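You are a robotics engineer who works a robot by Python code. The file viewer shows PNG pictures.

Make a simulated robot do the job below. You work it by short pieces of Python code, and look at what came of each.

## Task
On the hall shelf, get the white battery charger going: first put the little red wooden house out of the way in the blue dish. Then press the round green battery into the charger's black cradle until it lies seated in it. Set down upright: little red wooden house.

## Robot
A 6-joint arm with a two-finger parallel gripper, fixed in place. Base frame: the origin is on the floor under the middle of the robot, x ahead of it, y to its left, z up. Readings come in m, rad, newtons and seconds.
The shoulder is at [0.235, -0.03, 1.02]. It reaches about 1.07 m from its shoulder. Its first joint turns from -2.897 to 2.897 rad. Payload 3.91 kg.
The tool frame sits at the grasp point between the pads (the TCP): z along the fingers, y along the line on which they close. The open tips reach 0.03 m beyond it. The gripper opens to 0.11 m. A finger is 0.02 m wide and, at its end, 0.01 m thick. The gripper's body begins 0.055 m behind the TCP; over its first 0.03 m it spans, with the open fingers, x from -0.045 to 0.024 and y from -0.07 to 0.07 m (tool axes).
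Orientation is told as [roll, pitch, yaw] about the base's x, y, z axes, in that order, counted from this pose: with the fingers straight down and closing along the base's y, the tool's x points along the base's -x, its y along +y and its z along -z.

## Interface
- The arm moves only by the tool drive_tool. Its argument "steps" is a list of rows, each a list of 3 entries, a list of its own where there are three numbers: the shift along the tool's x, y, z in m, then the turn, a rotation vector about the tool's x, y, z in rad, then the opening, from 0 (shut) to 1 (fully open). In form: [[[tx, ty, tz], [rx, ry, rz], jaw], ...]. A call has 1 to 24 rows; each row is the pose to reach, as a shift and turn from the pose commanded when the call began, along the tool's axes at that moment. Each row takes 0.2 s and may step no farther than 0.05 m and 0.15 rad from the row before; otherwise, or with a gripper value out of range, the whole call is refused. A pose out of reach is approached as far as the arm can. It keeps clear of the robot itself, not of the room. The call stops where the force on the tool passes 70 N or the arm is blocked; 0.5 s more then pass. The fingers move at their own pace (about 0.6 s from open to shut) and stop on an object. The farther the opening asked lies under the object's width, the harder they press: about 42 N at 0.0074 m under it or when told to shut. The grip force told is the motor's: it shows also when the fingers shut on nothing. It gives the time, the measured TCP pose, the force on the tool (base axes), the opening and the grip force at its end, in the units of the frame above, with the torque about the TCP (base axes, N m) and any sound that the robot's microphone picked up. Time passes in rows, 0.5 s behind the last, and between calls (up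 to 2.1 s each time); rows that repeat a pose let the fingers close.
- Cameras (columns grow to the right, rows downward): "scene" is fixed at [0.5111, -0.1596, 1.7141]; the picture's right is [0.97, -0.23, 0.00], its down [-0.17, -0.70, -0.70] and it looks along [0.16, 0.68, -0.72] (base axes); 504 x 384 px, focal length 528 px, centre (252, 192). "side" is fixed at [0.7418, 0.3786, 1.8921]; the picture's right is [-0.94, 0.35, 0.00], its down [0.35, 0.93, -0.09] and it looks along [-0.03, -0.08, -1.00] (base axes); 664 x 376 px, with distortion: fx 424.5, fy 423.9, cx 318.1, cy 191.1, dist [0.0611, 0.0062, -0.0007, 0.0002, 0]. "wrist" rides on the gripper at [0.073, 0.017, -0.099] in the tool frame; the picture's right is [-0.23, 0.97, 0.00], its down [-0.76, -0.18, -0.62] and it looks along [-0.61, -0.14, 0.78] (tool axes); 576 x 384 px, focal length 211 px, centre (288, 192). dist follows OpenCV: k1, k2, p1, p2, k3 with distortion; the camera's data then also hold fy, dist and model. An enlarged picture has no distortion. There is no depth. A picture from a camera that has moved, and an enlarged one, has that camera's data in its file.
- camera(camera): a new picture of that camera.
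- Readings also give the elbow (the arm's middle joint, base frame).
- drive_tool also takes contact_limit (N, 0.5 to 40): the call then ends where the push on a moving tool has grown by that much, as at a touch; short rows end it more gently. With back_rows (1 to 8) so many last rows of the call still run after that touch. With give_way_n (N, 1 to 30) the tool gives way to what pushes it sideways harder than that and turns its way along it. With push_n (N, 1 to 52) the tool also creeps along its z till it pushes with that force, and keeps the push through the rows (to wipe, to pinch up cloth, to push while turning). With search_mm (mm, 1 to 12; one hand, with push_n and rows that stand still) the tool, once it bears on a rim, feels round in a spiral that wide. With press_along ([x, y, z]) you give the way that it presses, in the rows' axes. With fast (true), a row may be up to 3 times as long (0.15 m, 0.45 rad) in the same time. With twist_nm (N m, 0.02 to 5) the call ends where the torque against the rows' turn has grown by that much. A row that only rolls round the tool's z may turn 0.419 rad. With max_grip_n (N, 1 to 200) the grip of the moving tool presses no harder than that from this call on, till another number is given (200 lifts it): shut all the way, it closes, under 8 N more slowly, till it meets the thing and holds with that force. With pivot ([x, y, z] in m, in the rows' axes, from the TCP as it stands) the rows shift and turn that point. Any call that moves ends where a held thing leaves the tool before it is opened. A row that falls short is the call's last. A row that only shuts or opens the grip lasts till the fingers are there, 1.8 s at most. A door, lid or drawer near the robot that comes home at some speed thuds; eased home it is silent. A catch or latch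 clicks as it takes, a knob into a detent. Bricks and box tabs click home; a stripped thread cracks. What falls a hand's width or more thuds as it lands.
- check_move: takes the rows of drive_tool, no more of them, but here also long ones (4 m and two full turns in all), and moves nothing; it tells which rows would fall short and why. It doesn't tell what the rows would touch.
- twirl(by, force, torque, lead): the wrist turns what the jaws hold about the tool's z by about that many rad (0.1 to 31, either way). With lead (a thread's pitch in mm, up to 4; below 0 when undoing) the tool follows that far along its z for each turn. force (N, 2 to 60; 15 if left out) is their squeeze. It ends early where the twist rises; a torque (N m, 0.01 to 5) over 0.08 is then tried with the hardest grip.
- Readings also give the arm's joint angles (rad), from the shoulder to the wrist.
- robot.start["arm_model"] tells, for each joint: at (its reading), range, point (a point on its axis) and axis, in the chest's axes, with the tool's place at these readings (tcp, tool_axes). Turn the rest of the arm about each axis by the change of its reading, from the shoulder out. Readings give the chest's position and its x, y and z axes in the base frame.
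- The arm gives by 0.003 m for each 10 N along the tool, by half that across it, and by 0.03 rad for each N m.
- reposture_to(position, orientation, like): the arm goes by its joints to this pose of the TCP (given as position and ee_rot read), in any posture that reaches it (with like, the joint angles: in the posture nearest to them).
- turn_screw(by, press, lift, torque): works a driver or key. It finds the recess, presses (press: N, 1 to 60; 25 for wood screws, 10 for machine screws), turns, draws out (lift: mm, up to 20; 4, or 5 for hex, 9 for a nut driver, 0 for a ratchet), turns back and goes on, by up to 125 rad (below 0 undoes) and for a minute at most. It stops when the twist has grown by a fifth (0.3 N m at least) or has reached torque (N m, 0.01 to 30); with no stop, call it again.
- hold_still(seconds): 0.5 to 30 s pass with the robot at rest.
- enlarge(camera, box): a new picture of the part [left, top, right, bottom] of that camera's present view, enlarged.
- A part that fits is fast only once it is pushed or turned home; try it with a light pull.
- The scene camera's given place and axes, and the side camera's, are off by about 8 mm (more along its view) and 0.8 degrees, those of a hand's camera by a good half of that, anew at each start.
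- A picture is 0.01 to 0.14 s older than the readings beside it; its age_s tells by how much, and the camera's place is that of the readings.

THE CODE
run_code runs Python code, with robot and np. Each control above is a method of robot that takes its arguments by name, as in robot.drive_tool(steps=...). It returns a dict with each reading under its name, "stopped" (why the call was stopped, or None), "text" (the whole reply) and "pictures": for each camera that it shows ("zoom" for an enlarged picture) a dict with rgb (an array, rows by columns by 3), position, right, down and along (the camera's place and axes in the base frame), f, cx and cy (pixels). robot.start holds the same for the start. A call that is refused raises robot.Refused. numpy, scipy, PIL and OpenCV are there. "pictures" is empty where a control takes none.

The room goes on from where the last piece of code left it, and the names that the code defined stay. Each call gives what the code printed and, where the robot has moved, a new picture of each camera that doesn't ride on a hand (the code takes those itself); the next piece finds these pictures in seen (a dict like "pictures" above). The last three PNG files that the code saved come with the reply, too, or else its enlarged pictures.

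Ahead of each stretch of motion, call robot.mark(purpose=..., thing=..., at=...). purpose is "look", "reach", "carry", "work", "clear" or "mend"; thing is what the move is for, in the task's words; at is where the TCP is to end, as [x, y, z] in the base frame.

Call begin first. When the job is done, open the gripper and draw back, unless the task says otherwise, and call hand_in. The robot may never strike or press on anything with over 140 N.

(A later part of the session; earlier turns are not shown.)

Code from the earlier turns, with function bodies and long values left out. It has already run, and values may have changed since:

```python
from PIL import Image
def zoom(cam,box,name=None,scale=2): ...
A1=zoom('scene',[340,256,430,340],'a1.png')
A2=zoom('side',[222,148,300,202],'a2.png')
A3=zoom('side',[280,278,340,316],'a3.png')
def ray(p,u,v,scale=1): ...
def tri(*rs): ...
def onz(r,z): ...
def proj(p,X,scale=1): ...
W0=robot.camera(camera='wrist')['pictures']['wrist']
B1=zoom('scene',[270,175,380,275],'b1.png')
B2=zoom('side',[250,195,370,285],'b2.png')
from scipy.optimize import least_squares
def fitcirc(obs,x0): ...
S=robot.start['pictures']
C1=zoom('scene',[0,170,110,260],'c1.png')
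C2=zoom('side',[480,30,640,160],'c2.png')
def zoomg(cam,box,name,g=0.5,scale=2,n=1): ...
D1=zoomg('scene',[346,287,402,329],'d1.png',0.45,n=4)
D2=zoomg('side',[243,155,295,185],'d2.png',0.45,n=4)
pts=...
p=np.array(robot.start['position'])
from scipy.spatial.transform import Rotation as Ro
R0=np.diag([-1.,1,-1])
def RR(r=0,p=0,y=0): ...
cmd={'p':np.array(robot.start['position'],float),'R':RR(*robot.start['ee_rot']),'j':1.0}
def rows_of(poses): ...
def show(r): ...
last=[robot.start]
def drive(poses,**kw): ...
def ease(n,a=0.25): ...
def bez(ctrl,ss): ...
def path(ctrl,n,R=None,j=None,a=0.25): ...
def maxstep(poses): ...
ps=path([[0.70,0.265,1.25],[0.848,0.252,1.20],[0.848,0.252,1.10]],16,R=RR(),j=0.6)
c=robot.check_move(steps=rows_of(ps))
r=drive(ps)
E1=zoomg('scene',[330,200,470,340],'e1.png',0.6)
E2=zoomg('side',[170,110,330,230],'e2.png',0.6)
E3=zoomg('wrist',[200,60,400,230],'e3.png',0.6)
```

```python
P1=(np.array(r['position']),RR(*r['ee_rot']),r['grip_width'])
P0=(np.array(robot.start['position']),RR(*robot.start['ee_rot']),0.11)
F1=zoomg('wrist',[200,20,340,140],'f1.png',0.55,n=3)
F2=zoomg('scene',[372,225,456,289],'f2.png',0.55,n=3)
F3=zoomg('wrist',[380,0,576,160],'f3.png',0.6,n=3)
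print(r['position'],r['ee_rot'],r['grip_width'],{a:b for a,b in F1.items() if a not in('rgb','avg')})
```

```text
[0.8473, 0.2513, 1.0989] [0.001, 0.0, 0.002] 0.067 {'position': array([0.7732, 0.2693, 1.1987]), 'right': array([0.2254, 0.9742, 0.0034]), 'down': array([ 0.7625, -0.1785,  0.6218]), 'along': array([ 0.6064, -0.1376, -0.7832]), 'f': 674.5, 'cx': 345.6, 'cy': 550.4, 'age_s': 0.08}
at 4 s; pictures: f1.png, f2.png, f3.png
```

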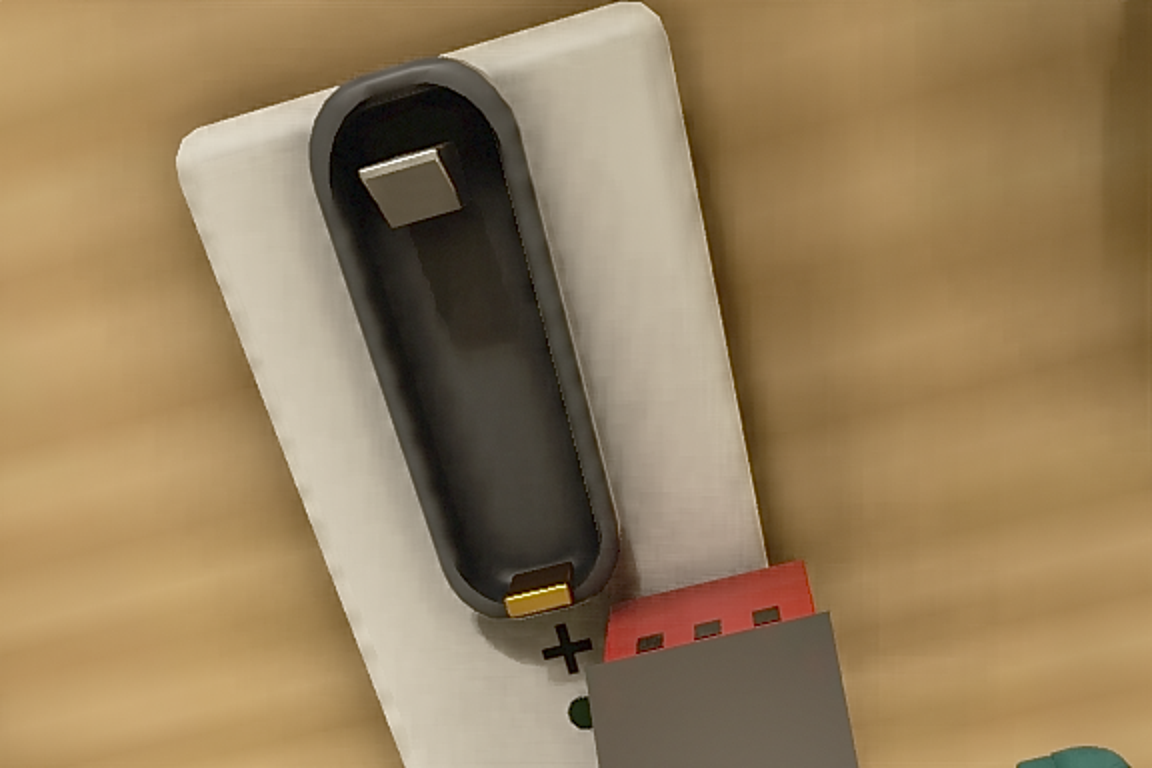

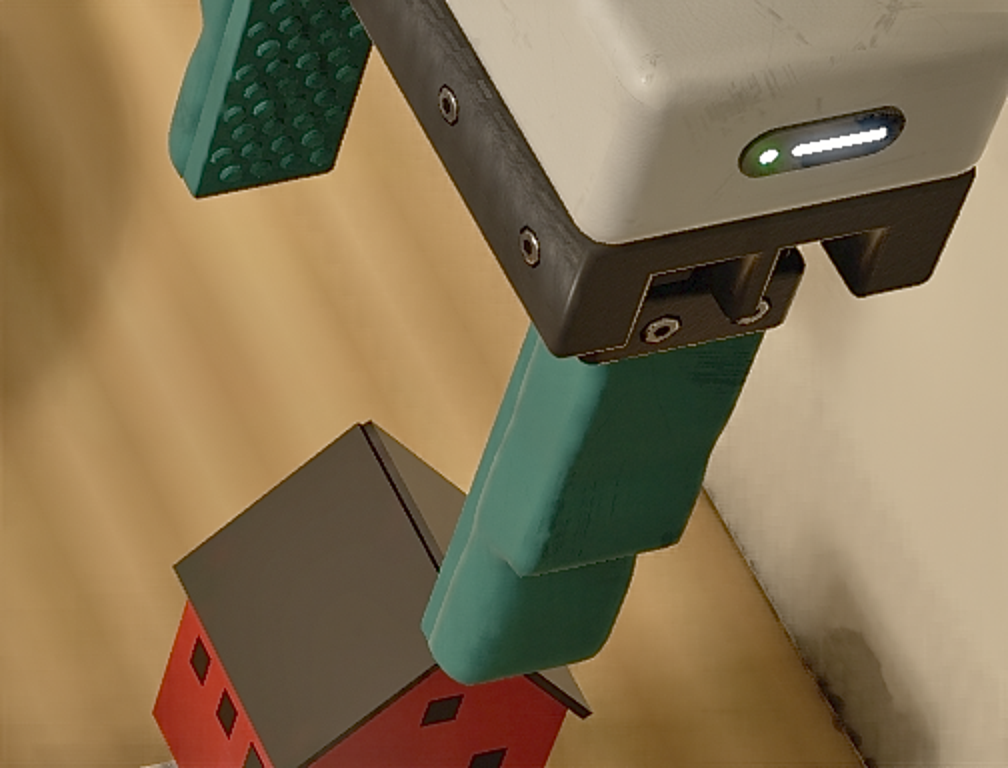

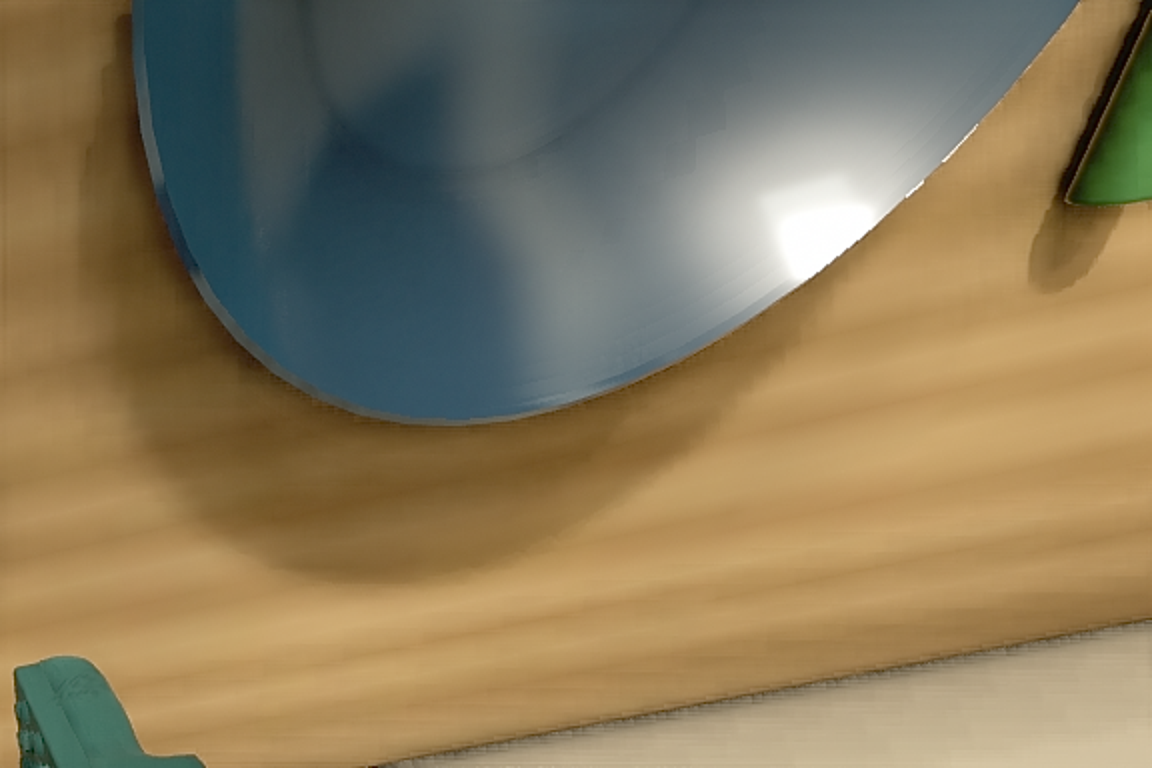

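```python
def camR(p): return np.stack([p['right'],p['down'],p['along']],1)
def orth(M):
    U,_,V=np.linalg.svd(M); return U@V
POSES={0:P0+(W0,),1:P1+(F1,)}
OBS=[] # (cam, pic, pose, name, u, v, sigma px at scale 2)
def add(cam,pic,pose,d,s=2.0):
    for k,uv in d.items(): OBS.append((cam,pic,pose,k,uv[0],uv[1],s))
add('wrist',W0,0,{'S+-b':(243,579),'S+-a':(371,562),'S++a':(737,514),'S++b':(919,490),'T+-':(415,335),'T--':(438,378),'T++':(749,265),'T-+':(747,318)},1.5)
add('wrist',E3,1,{'T+-':(290,457),'T--':(334,556),'T++':(753,359),'ridge-':(470,450),'ridge+':(649,412),'eave--':(447,290),'eave-+':(619,252),'eave+-':(499,477),'eave++':(652,446),'hb':(602,214)})
add('wrist',F1,1,{'st-':(360,172),'st+':(436,150),'rb-':(392,227),'rb+':(461,207),'ci-':(505,597),'ci+':(568,583),'co-':(510,617),'co+':(572,603),'plus':(568,648),'hb':(806,561),'eave--':(586,666),'eave-+':(829,612)})
add('scene',F2,1,{'T++':(196,197),'T-+':(331,172),'T+-':(422,628),'S+-a':(447,104),'S+-b':(529,246),'ridge+':(366,423),'eave-+':(174,567),'hb':(153,713)})
add('scene',E1,1,{'S++a':(470,37)})
add('scene',C1,0,{'T-+':(602,64),'S--b':(523,67)},3)
add('side',C2,0,{'S--b':(561,181),'S--a':(595,261),'S-+a':(678,461),'S-+b':(712,542),'T--':(430,260),'T-+':(585,642)})
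add('scene',A1,0,{'ridge-':(749,200),'ridge+':(665,39),'eave--':(603,309),'eave-+':(518,149),'eave+-':(834,260),'eave++':(750,100),'hb':(502,260)})
add('side',A2,0,{'ridge-':(403,441),'ridge+':(477,667),'eave--':(569,407),'eave-+':(648,624),'eave+-':(292,511),'eave++':(367,726),'hb':(657,635)})
add('scene',D1,0,{'st-':(261,403),'st+':(221,310),'rb-':(316,437),'rb+':(276,350),'ci-':(838,322),'ci+':(797,227),'co-':(868,316),'co+':(824,221),'plus':(932,314)},3)
add('side',D2,0,{'st-':(950,194),'st+':(992,300),'rb-':(890,237),'rb+':(930,340),'ci-':(350,427),'ci+':(390,535),'co-':(317,436),'co+':(358,548),'plus':(241,550)},3)
add('scene',B1,0,{'nub':(398,130)}); add('side',A3,0,{'nub':(879,305)},3)
def bundle(verbose=True):
    names=sorted({o[3] for o in OBS if o[3][0] not in 'ST'}); pk=sorted(POSES)
    # nominal wrist camera in tool frame
    Rc=orth(sum(POSES[k][1].T@camR(POSES[k][3]) for k in pk)); tc=np.mean([POSES[k][1].T@(POSES[k][3]['position']-POSES[k][0]) for k in pk],0)
    X0=[tri(*[ray(o[1],o[4],o[5],2) for o in OBS if o[3]==n])[0] for n in names]
    g0=np.array([0.01,0,0.03,0.024,0.028,0.052,-0.062]); gs=np.array([0.0007,0.001,0.0007,0.002,0.02,0.02,0.02])
    x0=np.r_[np.zeros(18),g0,np.zeros(6*len(pk)),np.ravel(X0)]
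    base={}
    for k in pk:
        R=orth(camR(POSES[k][3]))@Rc.T; base[k]=(POSES[k][3]['position']-R@tc,R)
    def unpack(x):
        M={'g':x[18:25],'Rc':Rc,'tc':tc}
        for i,c in enumerate(('scene','side')):
            M[c]=(S[c]['position']+x[6*i:6*i+3],Ro.from_rotvec(x[6*i+3:6*i+6]).as_matrix()@orth(camR(S[c])))
        M['wrist']=(tc+x[12:15],Ro.from_rotvec(x[15:18]).as_matrix()@Rc)
        M['pose']={k:(base[k][0]+x[25+6*i:28+6*i],Ro.from_rotvec(x[28+6*i:31+6*i]).as_matrix()@base[k][1]) for i,k in enumerate(pk)}
        M['X']=dict(zip(names,x[25+6*len(pk):].reshape(-1,3))); return M
    def res(x,det=False):
        M=unpack(x); g=M['g']; out=[]
        for cam,pic,k,n,u,v,s in OBS:
            p,R=M['pose'][k]; sg=lambda c:1 if c=='+' else -1
            if n[0]=='T': X=p+R@[sg(n[1])*g[0],sg(n[2])*(POSES[k][2]/2+g[1]),g[2]]
            elif n[0]=='S': X=p+R@[sg(n[1])*g[3],sg(n[2])*(g[4] if n[3]=='a' else g[5]),g[6]]
            else: X=M['X'][n]
            o,C=M[cam]
            if cam=='wrist': o,C=p+R@o,R@C
            d=C.T@(X-o); e=np.array([2*(pic['cx']+pic['f']*d[0]/d[2])-u,2*(pic['cy']+pic['f']*d[1]/d[2])-v])
            if det and np.abs(e).max()>1.5*s: print('  resid',cam,k,n,e)
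            out+=list(e/s)
        pri=np.r_[x[0:3]/0.007,x[3:6]/0.01,x[6:9]/0.007,x[9:12]/0.01,x[12:15]/0.004,x[15:18]/0.006,(g-g0)/gs,x[25:25+6*len(pk)]/np.tile([0.0003]*3+[0.0012]*3,len(pk))]
        return np.r_[out,pri]
    s=least_squares(res,x0,x_scale=0.001,loss='soft_l1',f_scale=2); M=unpack(s.x)
    if verbose:
        res(s.x,True); sd=np.sqrt(np.diag(np.linalg.inv(s.jac.T@s.jac)))
        print('cost',s.cost,'cams',s.x[:18].reshape(3,6),'g',M['g'],sd[18:25])
        for i,n in enumerate(names): print(n,M['X'][n],sd[25+6*len(pk)+3*i:][:3])
        for k in pk: print('pose',k,M['pose'][k][0],POSES[k][0],Ro.from_matrix(M['pose'][k][1]@R0).as_euler('xyz'))
    return M
M=bundle()
def toolpose(wpic):
    R=orth(camR(wpic))@M['Rc'].T; return wpic['position']-R@M['tc'],R
def fix(cam,pic):
    o,C=M[cam]
    if cam=='wrist':
        p,R=toolpose(pic); o,C=p+R@o,R@C
    q=dict(pic); q.update(position=o,right=C[:,0],down=C[:,1],along=C[:,2]); return q
b1,b2,f3=fix('scene',B1),fix('side',B2),fix('wrist',F3)
print('rim',fitcirc([(b1,[(165,400),(460,184),(803,440),(520,673),(250,585),(700,265),(700,627),(250,235)]),(b2,[(372,370),(660,79),(958,370),(665,668),(850,143),(420,215)]),(f3,[(133,50),(190,277),(450,426),(800,286),(1080,2)])],[0.78,0.4,1.0,0.07]))
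print('floor',fitcirc([(b1,[(318,490),(460,380),(625,490),(560,597),(370,405)]),(b2,[(668,226),(806,360),(535,360),(670,495)]),(f3,[(312,30),(345,130),(450,172),(600,112),(690,10)])],[0.78,0.4,0.98,0.035]))
```

```text
resid scene 0 eave-- [-3.5836  1.0447]
cost 16.74250797460057 cams [[ 0.0036 -0.0079  0.0055 -0.003   0.0059  0.0009]
 [ 0.006  -0.0023  0.0045  0.0082 -0.0046  0.0037]
 [-0.0027 -0.0021  0.0042  0.0012  0.0031 -0.0008]] g [ 0.0095  0.001   0.03    0.0235  0.0251  0.0459 -0.0643] [0.0001 0.0001 0.0007 0.0003 0.0002 0.0002 0.0008]
ci+ [0.8355 0.2345 0.9841] [0.0004 0.0004 0.001 ]
ci- [0.8354 0.2245 0.984 ] [0.0004 0.0004 0.001 ]
co+ [0.8384 0.2345 0.9841] [0.0005 0.0004 0.001 ]
co- [0.8383 0.2244 0.9841] [0.0005 0.0004 0.001 ]
eave++ [0.8862 0.272  1.0054] [0.0005 0.0004 0.0011]
eave+- [0.886  0.2371 1.0051] [0.0005 0.0004 0.0011]
eave-+ [0.8414 0.272  1.0054] [0.0004 0.0004 0.001 ]
eave-- [0.8414 0.2369 1.0055] [0.0005 0.0004 0.001 ]
hb [0.8441 0.2704 0.9717] [0.0005 0.0004 0.0011]
nub [0.7952 0.5187 0.9568] [0.0007 0.0007 0.0018]
plus [0.8491 0.2296 0.9722] [0.0005 0.0004 0.001 ]
rb+ [0.7862 0.2343 0.9827] [0.0004 0.0004 0.001 ]
rb- [0.7862 0.2248 0.9833] [0.0004 0.0004 0.001 ]
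ridge+ [0.8642 0.2722 1.0305] [0.0005 0.0004 0.001 ]
ridge- [0.8635 0.237  1.0313] [0.0005 0.0004 0.001 ]
st+ [0.7796 0.2344 0.9916] [0.0004 0.0004 0.001 ]
st- [0.7796 0.2246 0.9918] [0.0004 0.0004 0.001 ]
pose 0 [0.3848 0.3124 1.2643] [0.3854 0.3128 1.2646] [-0.0001  0.0002 -0.0008]
pose 1 [0.8479 0.2518 1.0991] [0.8473 0.2513 1.0989] [0.002  0.0002 0.0025]
rim (array([0.7759, 0.4007, 0.9837, 0.0751]), np.float64(0.0022356589013288047))
floor (array([0.7757, 0.3988, 0.9567, 0.0362]), np.float64(0.001692801390383178))
at 4 s; pictures: none, as the robot has not moved
```

```python
robot.mark(purpose='reach',thing='little red wooden house',at=[0.8637,0.2545,1.015])
ps=path([[0.8637,0.2545,1.075],[0.8637,0.2545,1.06],[0.8637,0.2545,1.015]],6,j=0.52)
r=drive(ps)
G1=zoomg('wrist',[150,20,420,220],'g1.png',0.55,n=2)
P2=(np.array(r['position']),RR(*r['ee_rot']),r['grip_width'])
if r['stopped'] is None and np.linalg.norm(r['force'])<3:
    r=drive([(cmd['p'],cmd['R'],0.0)],max_grip_n=15)
G2=zoomg('scene',[340,240,450,340],'g2.png',0.6)
G3=zoomg('wrist',[200,100,400,240],'g3.png',0.55)
```

```text
time: 5.2
position: [0.8625, 0.2547, 1.016]
ee_rot: [0.0, 0.004, 0.002]
force: [1.0, -0.2, -0.4]
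torque: [0.0, 0.04, 0.0]
grip_width: 0.0583
grasp_force: 0.1
joint angles: [-0.426, 0.604, 0.0, 1.37, 0.003, 1.169, 0.422]
elbow: [0.4905, 0.0852, 1.3468]
joints allow a turn about the tool's z of: [2.443, -3.316]
chest position: [0.2345, -0.0002, 1.0197]
chest axes: [[1.0, 0.0, -0.0001], [0.0, 1.0, -0.0001], [0.0001, 0.0001, 1.0]]
time: 7.9
position: [0.8625, 0.2546, 1.0164]
ee_rot: [-0.001, 0.004, 0.002]
force: [0.4, -0.8, -0.2]
mean force: [0.09, -0.11, 0.37]
torque: [-0.03, -0.01, 0.01]
grip_width: 0.0317
grasp_force: 12.0
joint angles: [-0.426, 0.604, 0.0, 1.368, 0.002, 1.173, 0.422]
elbow: [0.4905, 0.0852, 1.3468]
joints allow a turn about the tool's z of: [2.443, -3.316]
chest position: [0.2345, -0.0002, 1.0197]
chest axes: [[1.0, 0.0, -0.0001], [0.0, 1.0, 0.0], [0.0001, 0.0, 1.0]]
at 8 s; pictures: scene, side, g1.png, g2.png, g3.png
```

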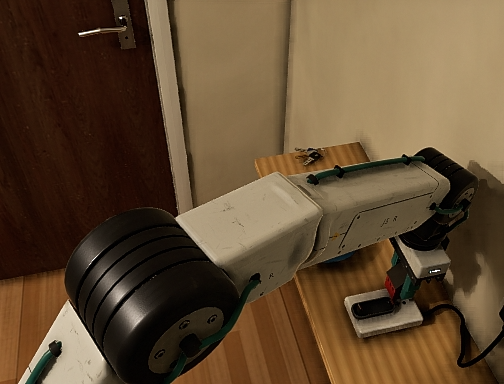

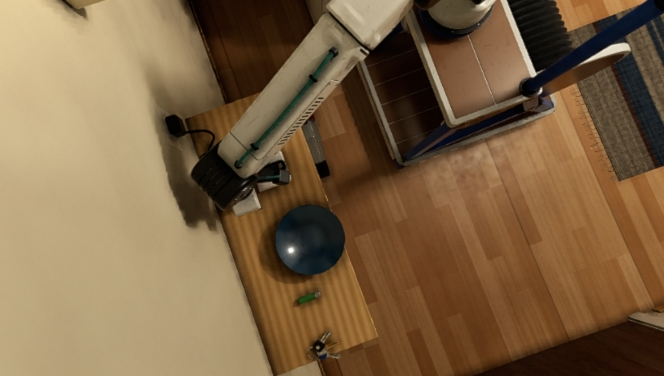

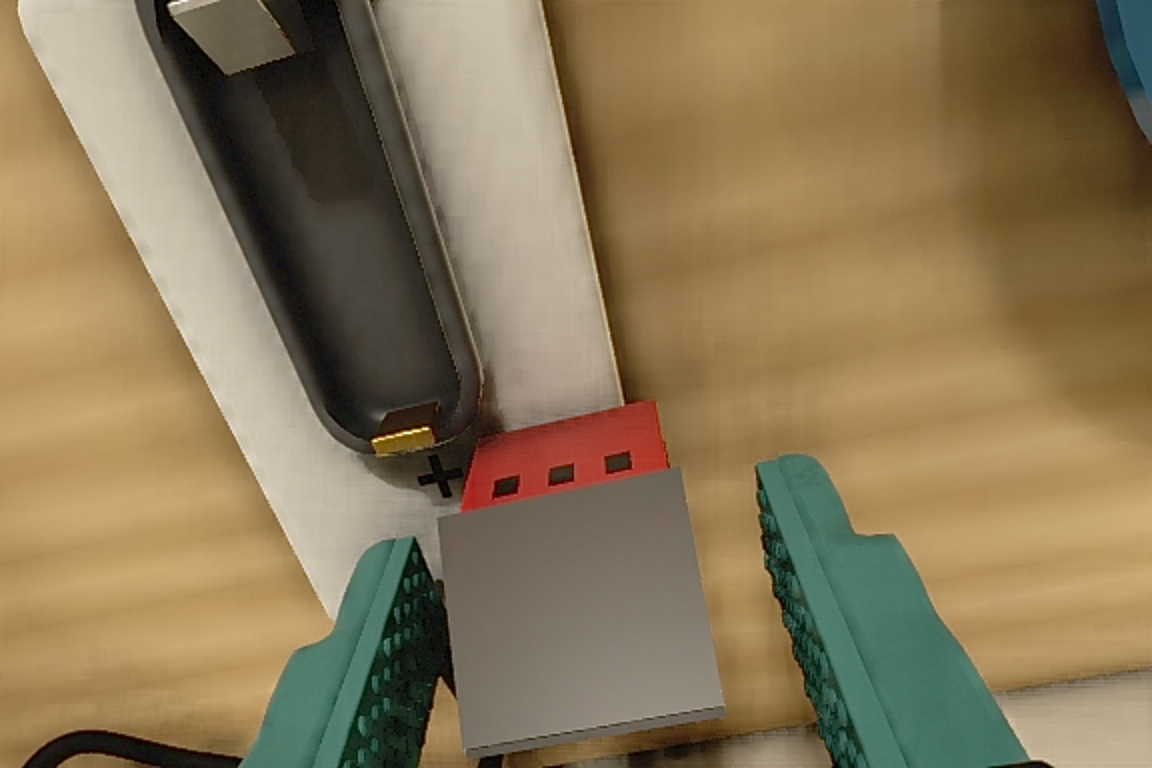

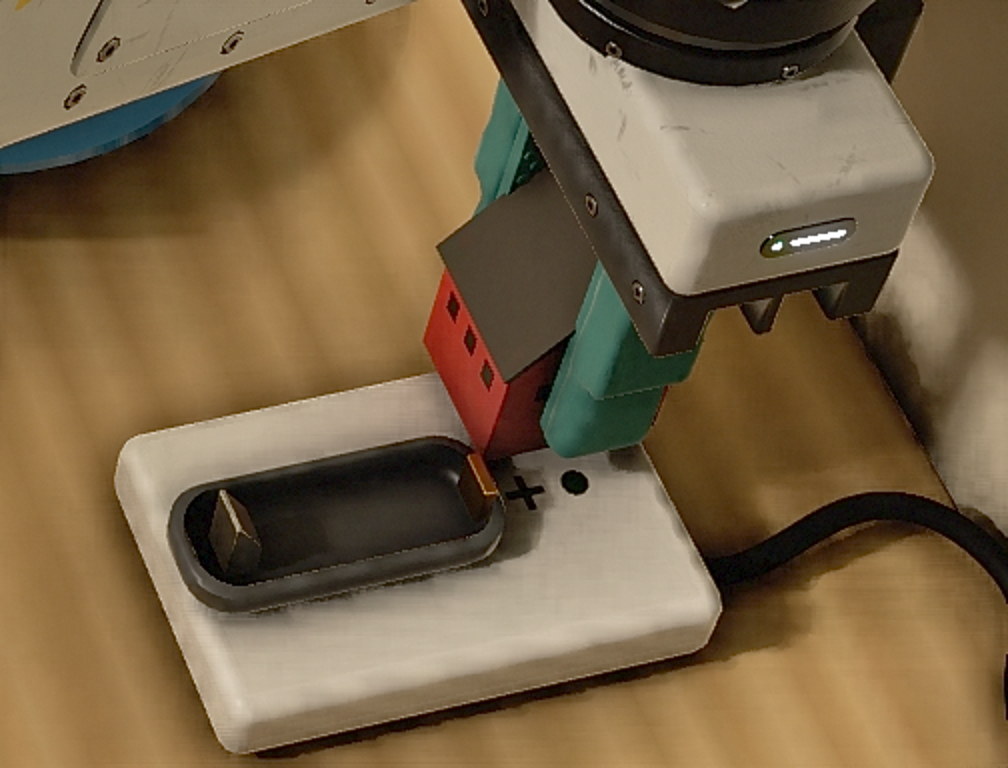

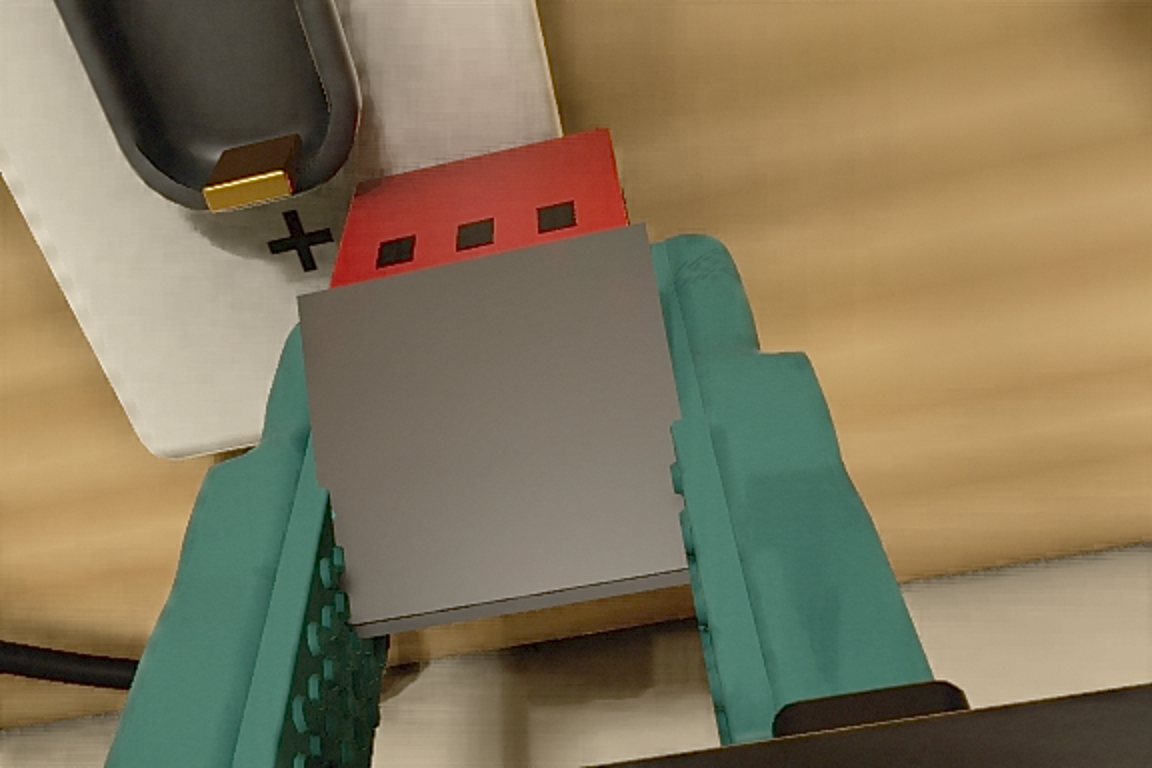

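```python
P3=(np.array(r['position']),RR(*r['ee_rot']),r['grip_width'])
POSES[2]=P2+(G1,); POSES[3]=P3+(G3,)
add('wrist',G1,2,{'rb-':(227,75),'rb+':(296,52),'ci-':(372,441),'ci+':(431,426),'co-':(377,457),'co+':(435,444),'plus':(440,476),'hb':(655,401),'eave--':(438,518),'eave-+':(680,468),'ridge-':(467,753),'ridge+':(724,708),'T+-':(415,537),'T++':(756,463)})
add('scene',G2,3,{'S+-a':(591,204),'S+-b':(639,292),'T+-':(541,418),'plus':(524,492)})
add('wrist',G3,3,{'ci-':(203,187),'ci+':(288,169),'co-':(209,212),'co+':(293,193),'plus':(300,240)},2.5)
M=bundle()
b1,b2,f3=fix('scene',B1),fix('side',B2),fix('wrist',F3)
rim=fitcirc([(b1,[(165,400),(460,184),(803,440),(520,673),(250,585),(700,265),(700,627),(250,235)]),(b2,[(372,370),(660,79),(958,370),(665,668),(850,143),(420,215)]),(f3,[(133,50),(190,277),(450,426),(800,286),(1080,2)])],[0.78,0.4,1.0,0.07])
print(rim)
assert np.hypot(rim[0][0]-0.776,rim[0][1]-0.400)<0.004 and rim[0][2]<0.988
robot.mark(purpose='carry',thing='little red wooden house',at=[0.776,0.400,1.0])
ps=path([[0.8637,0.2545,1.075],[0.84,0.29,1.075],[0.776,0.400,1.08],[0.776,0.400,1.06],[0.776,0.400,1.009]],11)
print(maxstep(ps)); print(np.array([q[0] for q in ps]))
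r=drive(ps)
if r['stopped'] is None:
    p=cmd['p'].copy()
    r=drive([(p+[0,0,-0.0015*i],cmd['R'],0) for i in range(1,13)],contact_limit=3)
H1=zoomg('wrist',[150,40,450,240],'h1.png',0.55)
H2=zoomg('scene',[260,160,400,280],'h2.png',0.6)
```

```text
resid scene 0 eave-- [-3.7855  1.3659]
  resid scene 3 T+- [0.4879 4.096 ]
cost 32.317521449022635 cams [[ 0.0015 -0.008   0.0065 -0.0034  0.0038  0.0003]
 [ 0.0058 -0.0014  0.0061  0.007  -0.0047  0.0029]
 [-0.0011 -0.0015  0.004   0.0018  0.0007  0.0007]] g [ 0.0096  0.001   0.03    0.0236  0.0253  0.0461 -0.0641] [0.0001 0.0001 0.0007 0.0003 0.0002 0.0002 0.0008]
ci+ [0.8354 0.2341 0.9851] [0.0004 0.0003 0.0009]
ci- [0.8353 0.2241 0.9852] [0.0003 0.0003 0.0009]
co+ [0.8382 0.234  0.9854] [0.0004 0.0003 0.0009]
co- [0.8381 0.2239 0.9855] [0.0004 0.0003 0.0009]
eave++ [0.886  0.2716 1.0066] [0.0004 0.0003 0.001 ]
eave+- [0.8858 0.2367 1.0063] [0.0004 0.0003 0.001 ]
eave-+ [0.8412 0.2717 1.0064] [0.0004 0.0003 0.0009]
eave-- [0.8412 0.2366 1.0064] [0.0004 0.0003 0.001 ]
hb [0.8439 0.27   0.9729] [0.0004 0.0003 0.001 ]
nub [0.7952 0.5185 0.9576] [0.0006 0.0006 0.0017]
plus [0.8489 0.2292 0.9734] [0.0004 0.0003 0.0009]
rb+ [0.7859 0.2339 0.9837] [0.0003 0.0003 0.0009]
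rb- [0.786  0.2244 0.9842] [0.0003 0.0003 0.0009]
ridge+ [0.864  0.2719 1.0315] [0.0004 0.0003 0.0009]
ridge- [0.8633 0.2367 1.0324] [0.0004 0.0003 0.0009]
st+ [0.7794 0.2341 0.9925] [0.0003 0.0003 0.0009]
st- [0.7794 0.2242 0.9927] [0.0003 0.0003 0.0009]
pose 0 [0.3836 0.3127 1.2647] [0.3854 0.3128 1.2646] [ 0.      0.0003 -0.0015]
pose 1 [0.8476 0.2516 1.1002] [0.8473 0.2513 1.0989] [0.0008 0.0002 0.0022]
pose 2 [0.8634 0.2545 1.0154] [0.8625 0.2547 1.016 ] [-0.0003  0.0033  0.0023]
pose 3 [0.8634 0.2546 1.0158] [0.8625 0.2546 1.0164] [-0.0008  0.004   0.0024]
(array([0.7756, 0.4005, 0.9845, 0.075 ]), np.float64(0.002204646496018467))
(np.float64(0.028048192481862987), 0.0)
[[0.8636 0.2546 1.0206]
 [0.8618 0.2575 1.0373]
 [0.8525 0.2723 1.057 ]
 [0.8388 0.2946 1.0665]
 [0.8244 0.3184 1.0701]
 [0.81   0.3425 1.07  ]
 [0.7958 0.3664 1.066 ]
 [0.7829 0.3882 1.0545]
 [0.7766 0.399  1.0315]
 [0.776  0.4    1.0145]
 [0.776  0.4    1.009 ]]
time: 10.5
position: [0.7752, 0.4002, 1.0091]
ee_rot: [-0.001, 0.004, 0.002]
force: [-0.1, 0.2, -0.2]
torque: [0.03, 0.01, 0.02]
grip_width: 0.0317
grasp_force: 12.4
joint angles: [-0.672, 0.611, 0.0, 1.374, 0.003, 1.161, 0.668]
elbow: [0.4537, 0.1467, 1.3515]
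joints allow a turn about the tool's z of: [2.269, -3.665]
chest position: [0.2345, -0.0002, 1.0197]
chest axes: [[1.0, 0.0, -0.0001], [0.0, 1.0, -0.0001], [0.0001, 0.0001, 1.0]]
time: 13.3
position: [0.7746, 0.3995, 0.9952]
ee_rot: [-0.001, 0.004, 0.002]
force: [0.6, -0.5, 0.2]
torque: [0.02, 0.02, 0.02]
grip_width: 0.0317
grasp_force: 12.1
joint angles: [-0.67, 0.621, 0.0, 1.386, 0.003, 1.136, 0.668]
elbow: [0.4583, 0.146, 1.3453]
joints allow a turn about the tool's z of: [2.269, -3.665]
chest position: [0.2345, -0.0002, 1.0197]
chest axes: [[1.0, 0.0, -0.0001], [0.0, 1.0, -0.0001], [0.0001, 0.0001, 1.0]]
stopped in row 11: the force on the tool changed by as much as was asked; the commanded pose now lies on the row's line, as far along as the tool got
at 13 s; pictures: scene, side, h1.png, h2.png
```

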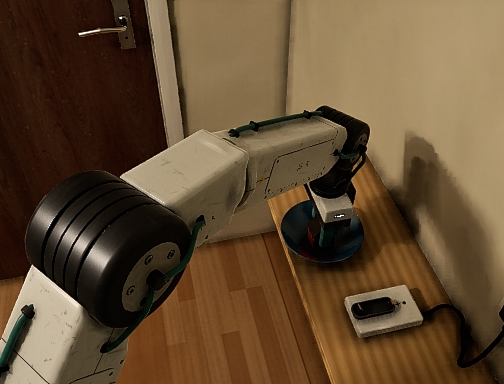

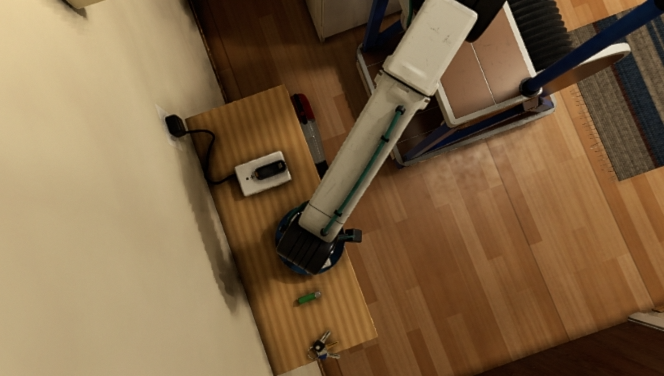

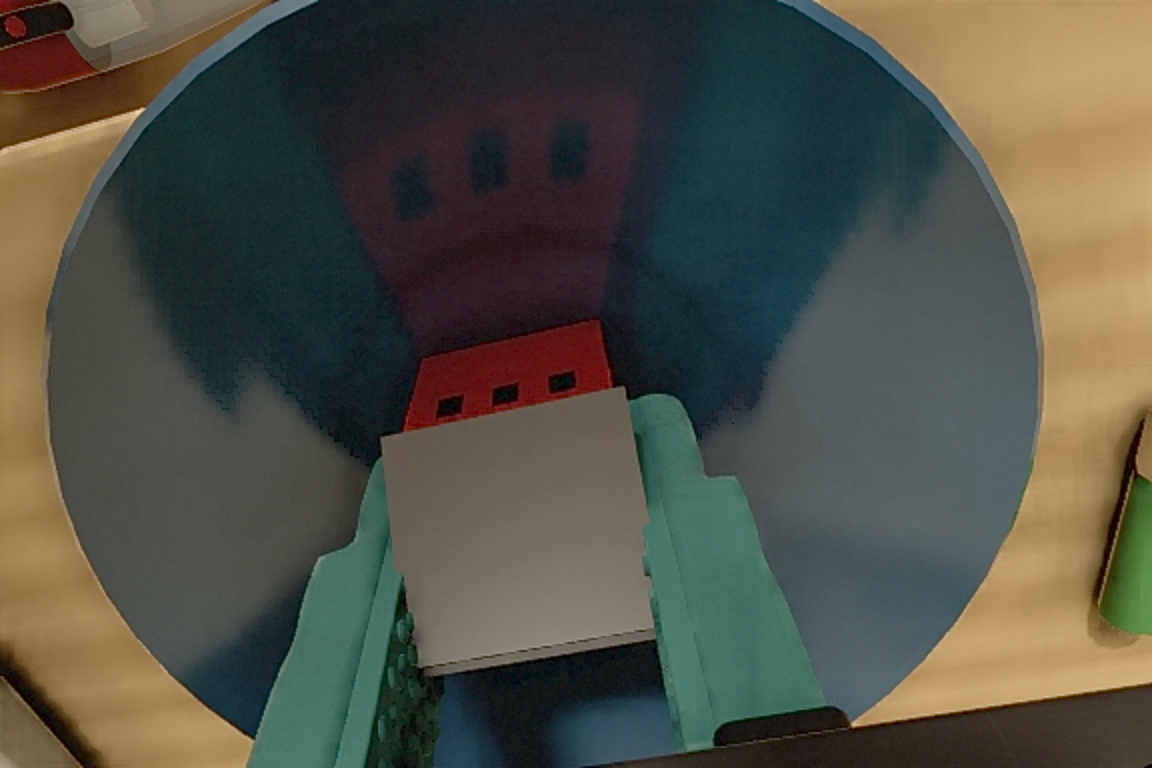

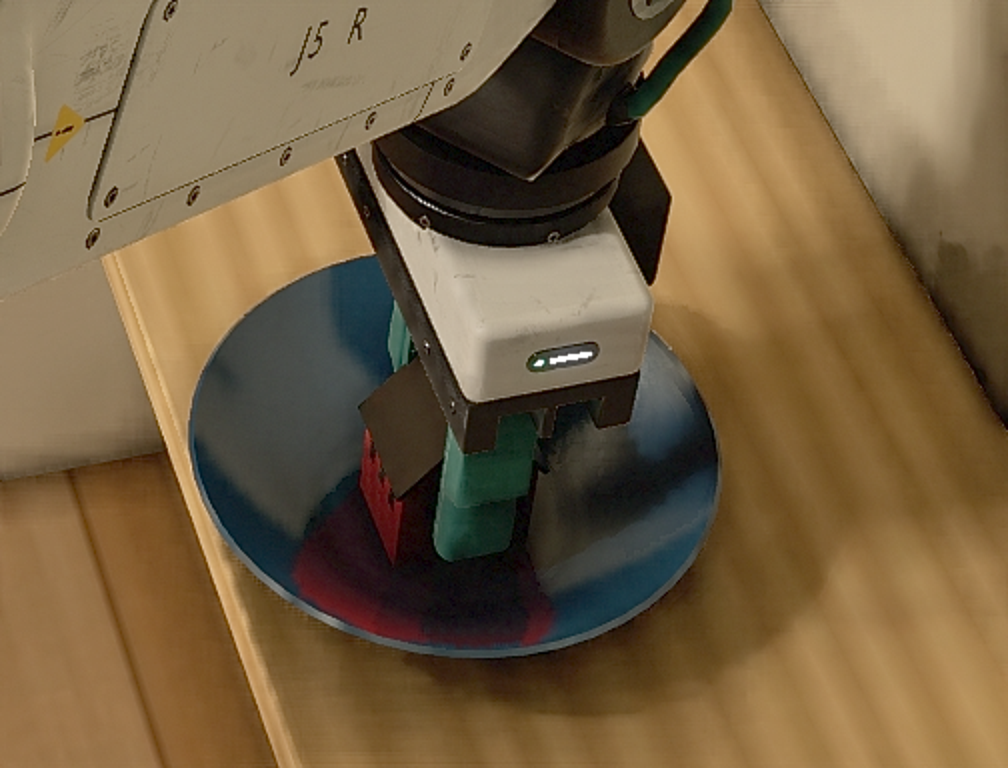

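```python
cmd.update(p=np.array([0.776,0.400,0.9952]),R=RR())
def drive(poses,**kw):
    start=(cmd['p'].copy(),cmd['R'].copy(),cmd['j'])
    r=robot.drive_tool(steps=rows_of(poses),**kw); last[0]=r
    p,R,j=poses[-1]
    if r['stopped'] is None: cmd.update(p=np.array(p,float),R=R,j=j)
    else:
        L=[start]+list(poses); m=np.array(r['position']); best=None
        for a,b in zip(L[:-1],L[1:]):
            d=b[0]-a[0]; t=np.clip((m-a[0])@d/max(d@d,1e-12),0,1); q=a[0]+t*d
            if best is None or np.linalg.norm(q-m)<best[0]:
                best=(np.linalg.norm(q-m),q,a[1]@Ro.from_rotvec(t*Ro.from_matrix(a[1].T@b[1]).as_rotvec()).as_matrix())
        cmd.update(p=best[1],R=best[2],j=j)
    print('\n'.join(l for l in r['text'].split('\n') if not l.startswith(('chest','elbow')))); return r
P4=(np.array(r['position']),RR(*r['ee_rot']),r['grip_width'])
def onax(r,ax,v):
    o,d=r; return o+d*(v-o[ax])/d[ax]
d1=fix('scene',D1); g1=fix('wrist',G1); g3=fix('wrist',G3)
print('cu bottom',onax(ray(d1,775,296,2),0,0.8353),onax(ray(d1,815,385,2),0,0.8353),onax(ray(g3,224,151,2),0,0.8353),onax(ray(g3,298,134,2),0,0.8353))
print('spr bottom',onax(ray(d1,231,507,2),1,0.2242),onax(ray(d1,303,497,2),1,0.2242),onax(ray(d1,316,437,2),1,0.2242))
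e2=fix('side',E2)
print('cam box',[onz(ray(e2,*uv,2),1.21)-[0.8476,0.2516,0] for uv in[(944,316),(938,396),(880,297),(893,410)]])
print('wrist housing',[onz(ray(e2,*uv,2),1.305)-[0.8476,0.2516,0] for uv in[(243,330),(470,575),(718,345)]])
b2=fix('side',B2); print('wall',[onz(ray(b2,*uv,2),0.95) for uv in [(0,470),(103,752)]])
I1=zoomg('wrist',[400,90,544,200],'i1.png',0.6,n=3)
I2=zoomg('scene',[346,287,412,329],'i2.png',0.45,n=4)
I3=zoomg('side',[285,283,335,311],'i3.png',0.7,n=4)
```

```text
cu bottom [0.8353 0.2335 0.9747] [0.8353 0.2244 0.9741] [0.8353 0.2244 0.9756] [0.8353 0.2338 0.9757]
spr bottom [0.7792 0.2242 0.9755] [0.7861 0.2242 0.9745] [0.7857 0.2242 0.9847]
cam box [array([-0.0995,  0.014 ,  1.21  ]), array([-0.0909,  0.0332,  1.21  ]), array([-0.0856,  0.0035,  1.21  ]), array([-0.0787,  0.0326,  1.21  ])]
wrist housing [array([ 0.0492, -0.0219,  1.305 ]), array([0.0193, 0.0477, 1.305 ]), array([-0.0498,  0.0181,  1.305 ])]
wall [array([0.9512, 0.3649, 0.95  ]), array([0.95  , 0.4437, 0.95  ])]
at 13 s; pictures: i1.png, i2.png, i3.png
```

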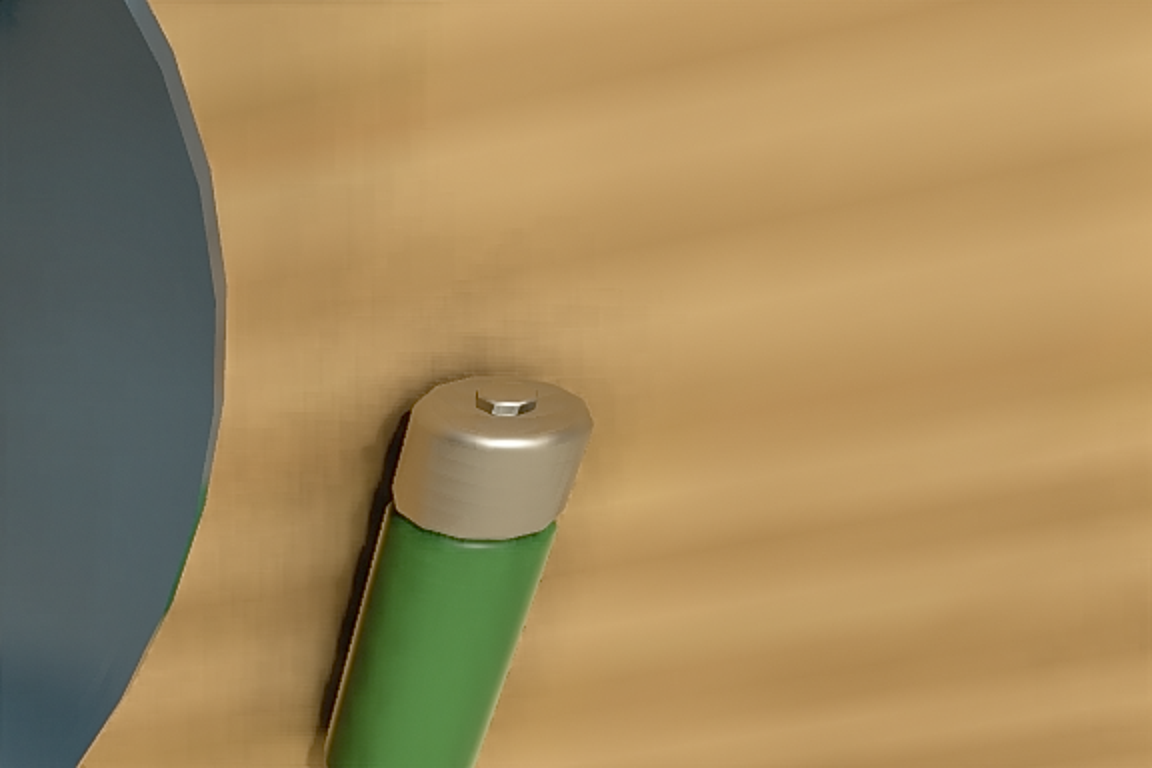

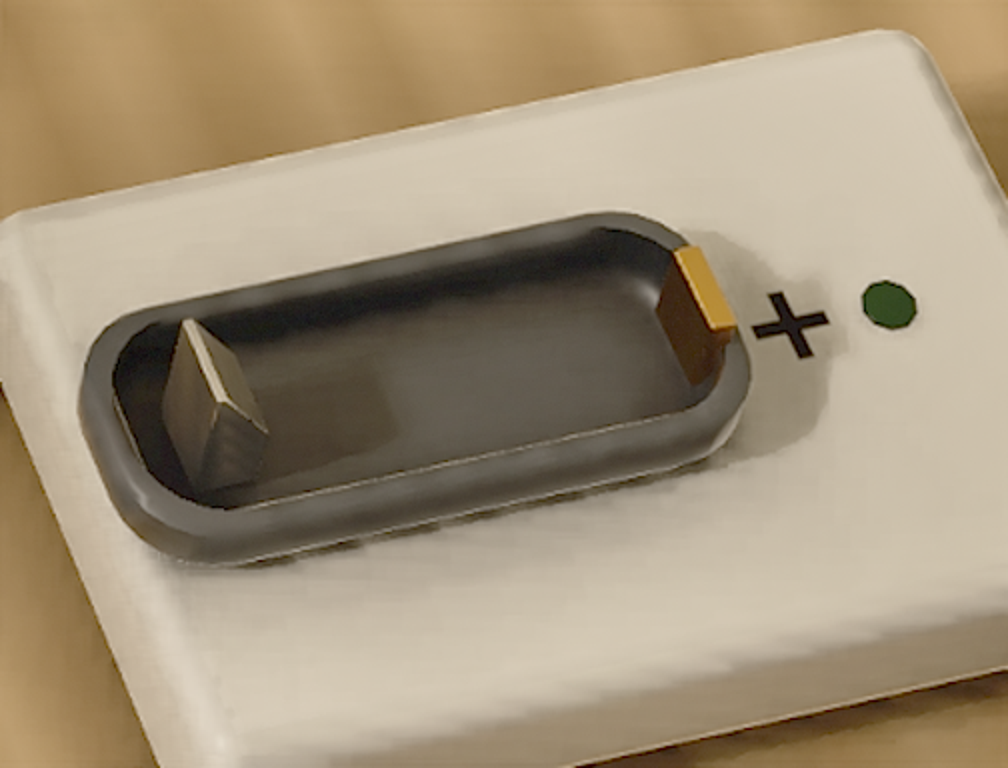

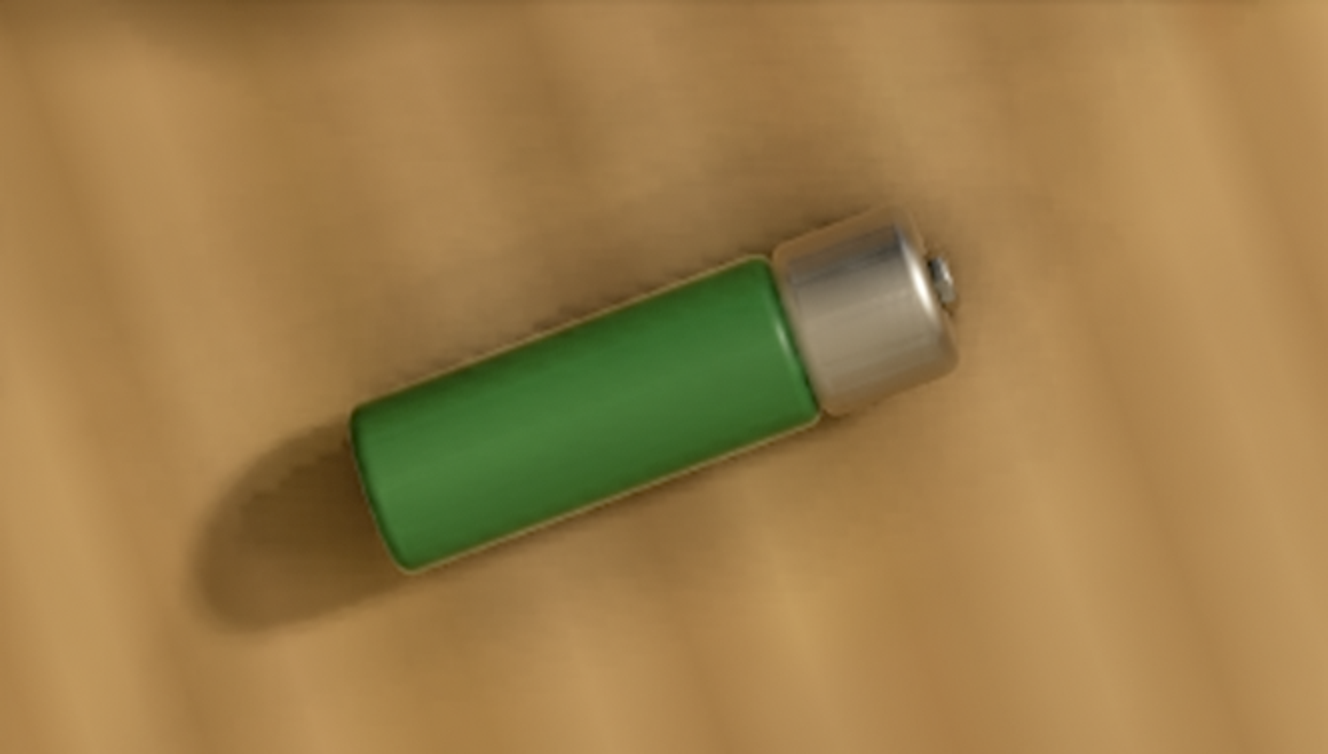

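```python
POSES[4]=P4+(I1,)
add('wrist',I1,4,{'nub':(507,396)},4)
i3=fix('side',I3)
for uv in [(347,412),(408,577),(770,252),(825,418),(905,205),(960,372),(951,279),(375,495)]: print(uv,onz(ray(i3,*uv,2),0.9572))
robot.mark(purpose='clear',thing='little red wooden house',at=[0.776,0.400,1.055])
r=drive([(cmd['p'],cmd['R'],0.46)])
robot.mark(purpose='reach',thing='round green battery',at=[0.829,0.5185,0.984])
def poly(pts,rad=0.02):
    pts=[np.array(p,float) for p in pts]; out=[pts[0]]
    for a,b,c in zip(pts[:-2],pts[1:-1],pts[2:]):
        u=a-b;v=c-b; s=b+u*min(rad/np.linalg.norm(u),0.5); e=b+v*min(rad/np.linalg.norm(v),0.5)
        out+= [(1-t)**2*s+2*t*(1-t)*b+t*t*e for t in np.linspace(0,1,30)]
    return np.array(out+[pts[-1]])
def via(pts,n,rad=0.03,a=0.25):
    P=poly([cmd['p']]+list(pts),rad); L=np.r_[0,np.cumsum(np.linalg.norm(np.diff(P,axis=0),axis=1))]; ss=ease(n,a)
    return np.stack([np.interp(ss*L[-1],L,P[:,k]) for k in range(3)],1),ss
P,ss=via([[0.776,0.400,1.075],[0.829,0.5185,1.07],[0.829,0.5185,1.015]],10,0.03)
print(P)
ps=[(p,RR(),0.46+(0.32-0.46)*np.clip((s-0.4)/0.4,0,1)) for p,s in zip(P,ss)]
print(maxstep(ps))
r=drive(ps)
P5=(np.array(r['position']),RR(*r['ee_rot']),r['grip_width'])
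J1=zoomg('wrist',[220,80,364,190],'j1.png',0.6,n=3)
J2=zoomg('scene',[260,150,400,270],'j2.png',0.6)
```

```text
(347, 412) [0.8452 0.5116 0.9572]
(408, 577) [0.8451 0.5258 0.9572]
(770, 252) [0.8083 0.5114 0.9572]
(825, 418) [0.8086 0.5255 0.9572]
(905, 205) [0.7966 0.5116 0.9572]
(960, 372) [0.797  0.5258 0.9572]
(951, 279) [0.7951 0.5185 0.9572]
(375, 495) [0.8454 0.5187 0.9572]
time: 14.1
position: [0.7747, 0.3996, 0.9949]
ee_rot: [-0.001, 0.004, 0.002]
force: [0.5, -0.1, 0.1]
mean force: [0.03, -0.44, 0.43]
torque: [0.02, 0.01, -0.02]
grip_width: 0.0505
grasp_force: 0.1
joint angles: [-0.67, 0.623, 0.0, 1.386, 0.003, 1.136, 0.668]
joints allow a turn about the tool's z of: [2.269, -3.665]
[[0.776  0.4    1.002 ]
 [0.776  0.4    1.0232]
 [0.7763 0.4007 1.0539]
 [0.785  0.4201 1.0735]
 [0.7978 0.4487 1.0729]
 [0.8105 0.4772 1.0717]
 [0.8231 0.5054 1.0679]
 [0.829  0.5185 1.0428]
 [0.829  0.5185 1.0217]
 [0.829  0.5185 1.015 ]]
(np.float64(0.03129678781848461), 0.0)
time: 16.9
position: [0.8271, 0.5181, 1.016]
ee_rot: [-0.003, -0.003, 0.003]
force: [0.0, -0.3, 0.2]
torque: [0.0, 0.0, 0.01]
grip_width: 0.0344
grasp_force: 0.0
joint angles: [-0.747, 0.958, 0.0, 0.74, -0.003, 1.445, 0.747]
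joints allow a turn about the tool's z of: [2.269, -3.665]
at 17 s; pictures: scene, side, j1.png, j2.png
```

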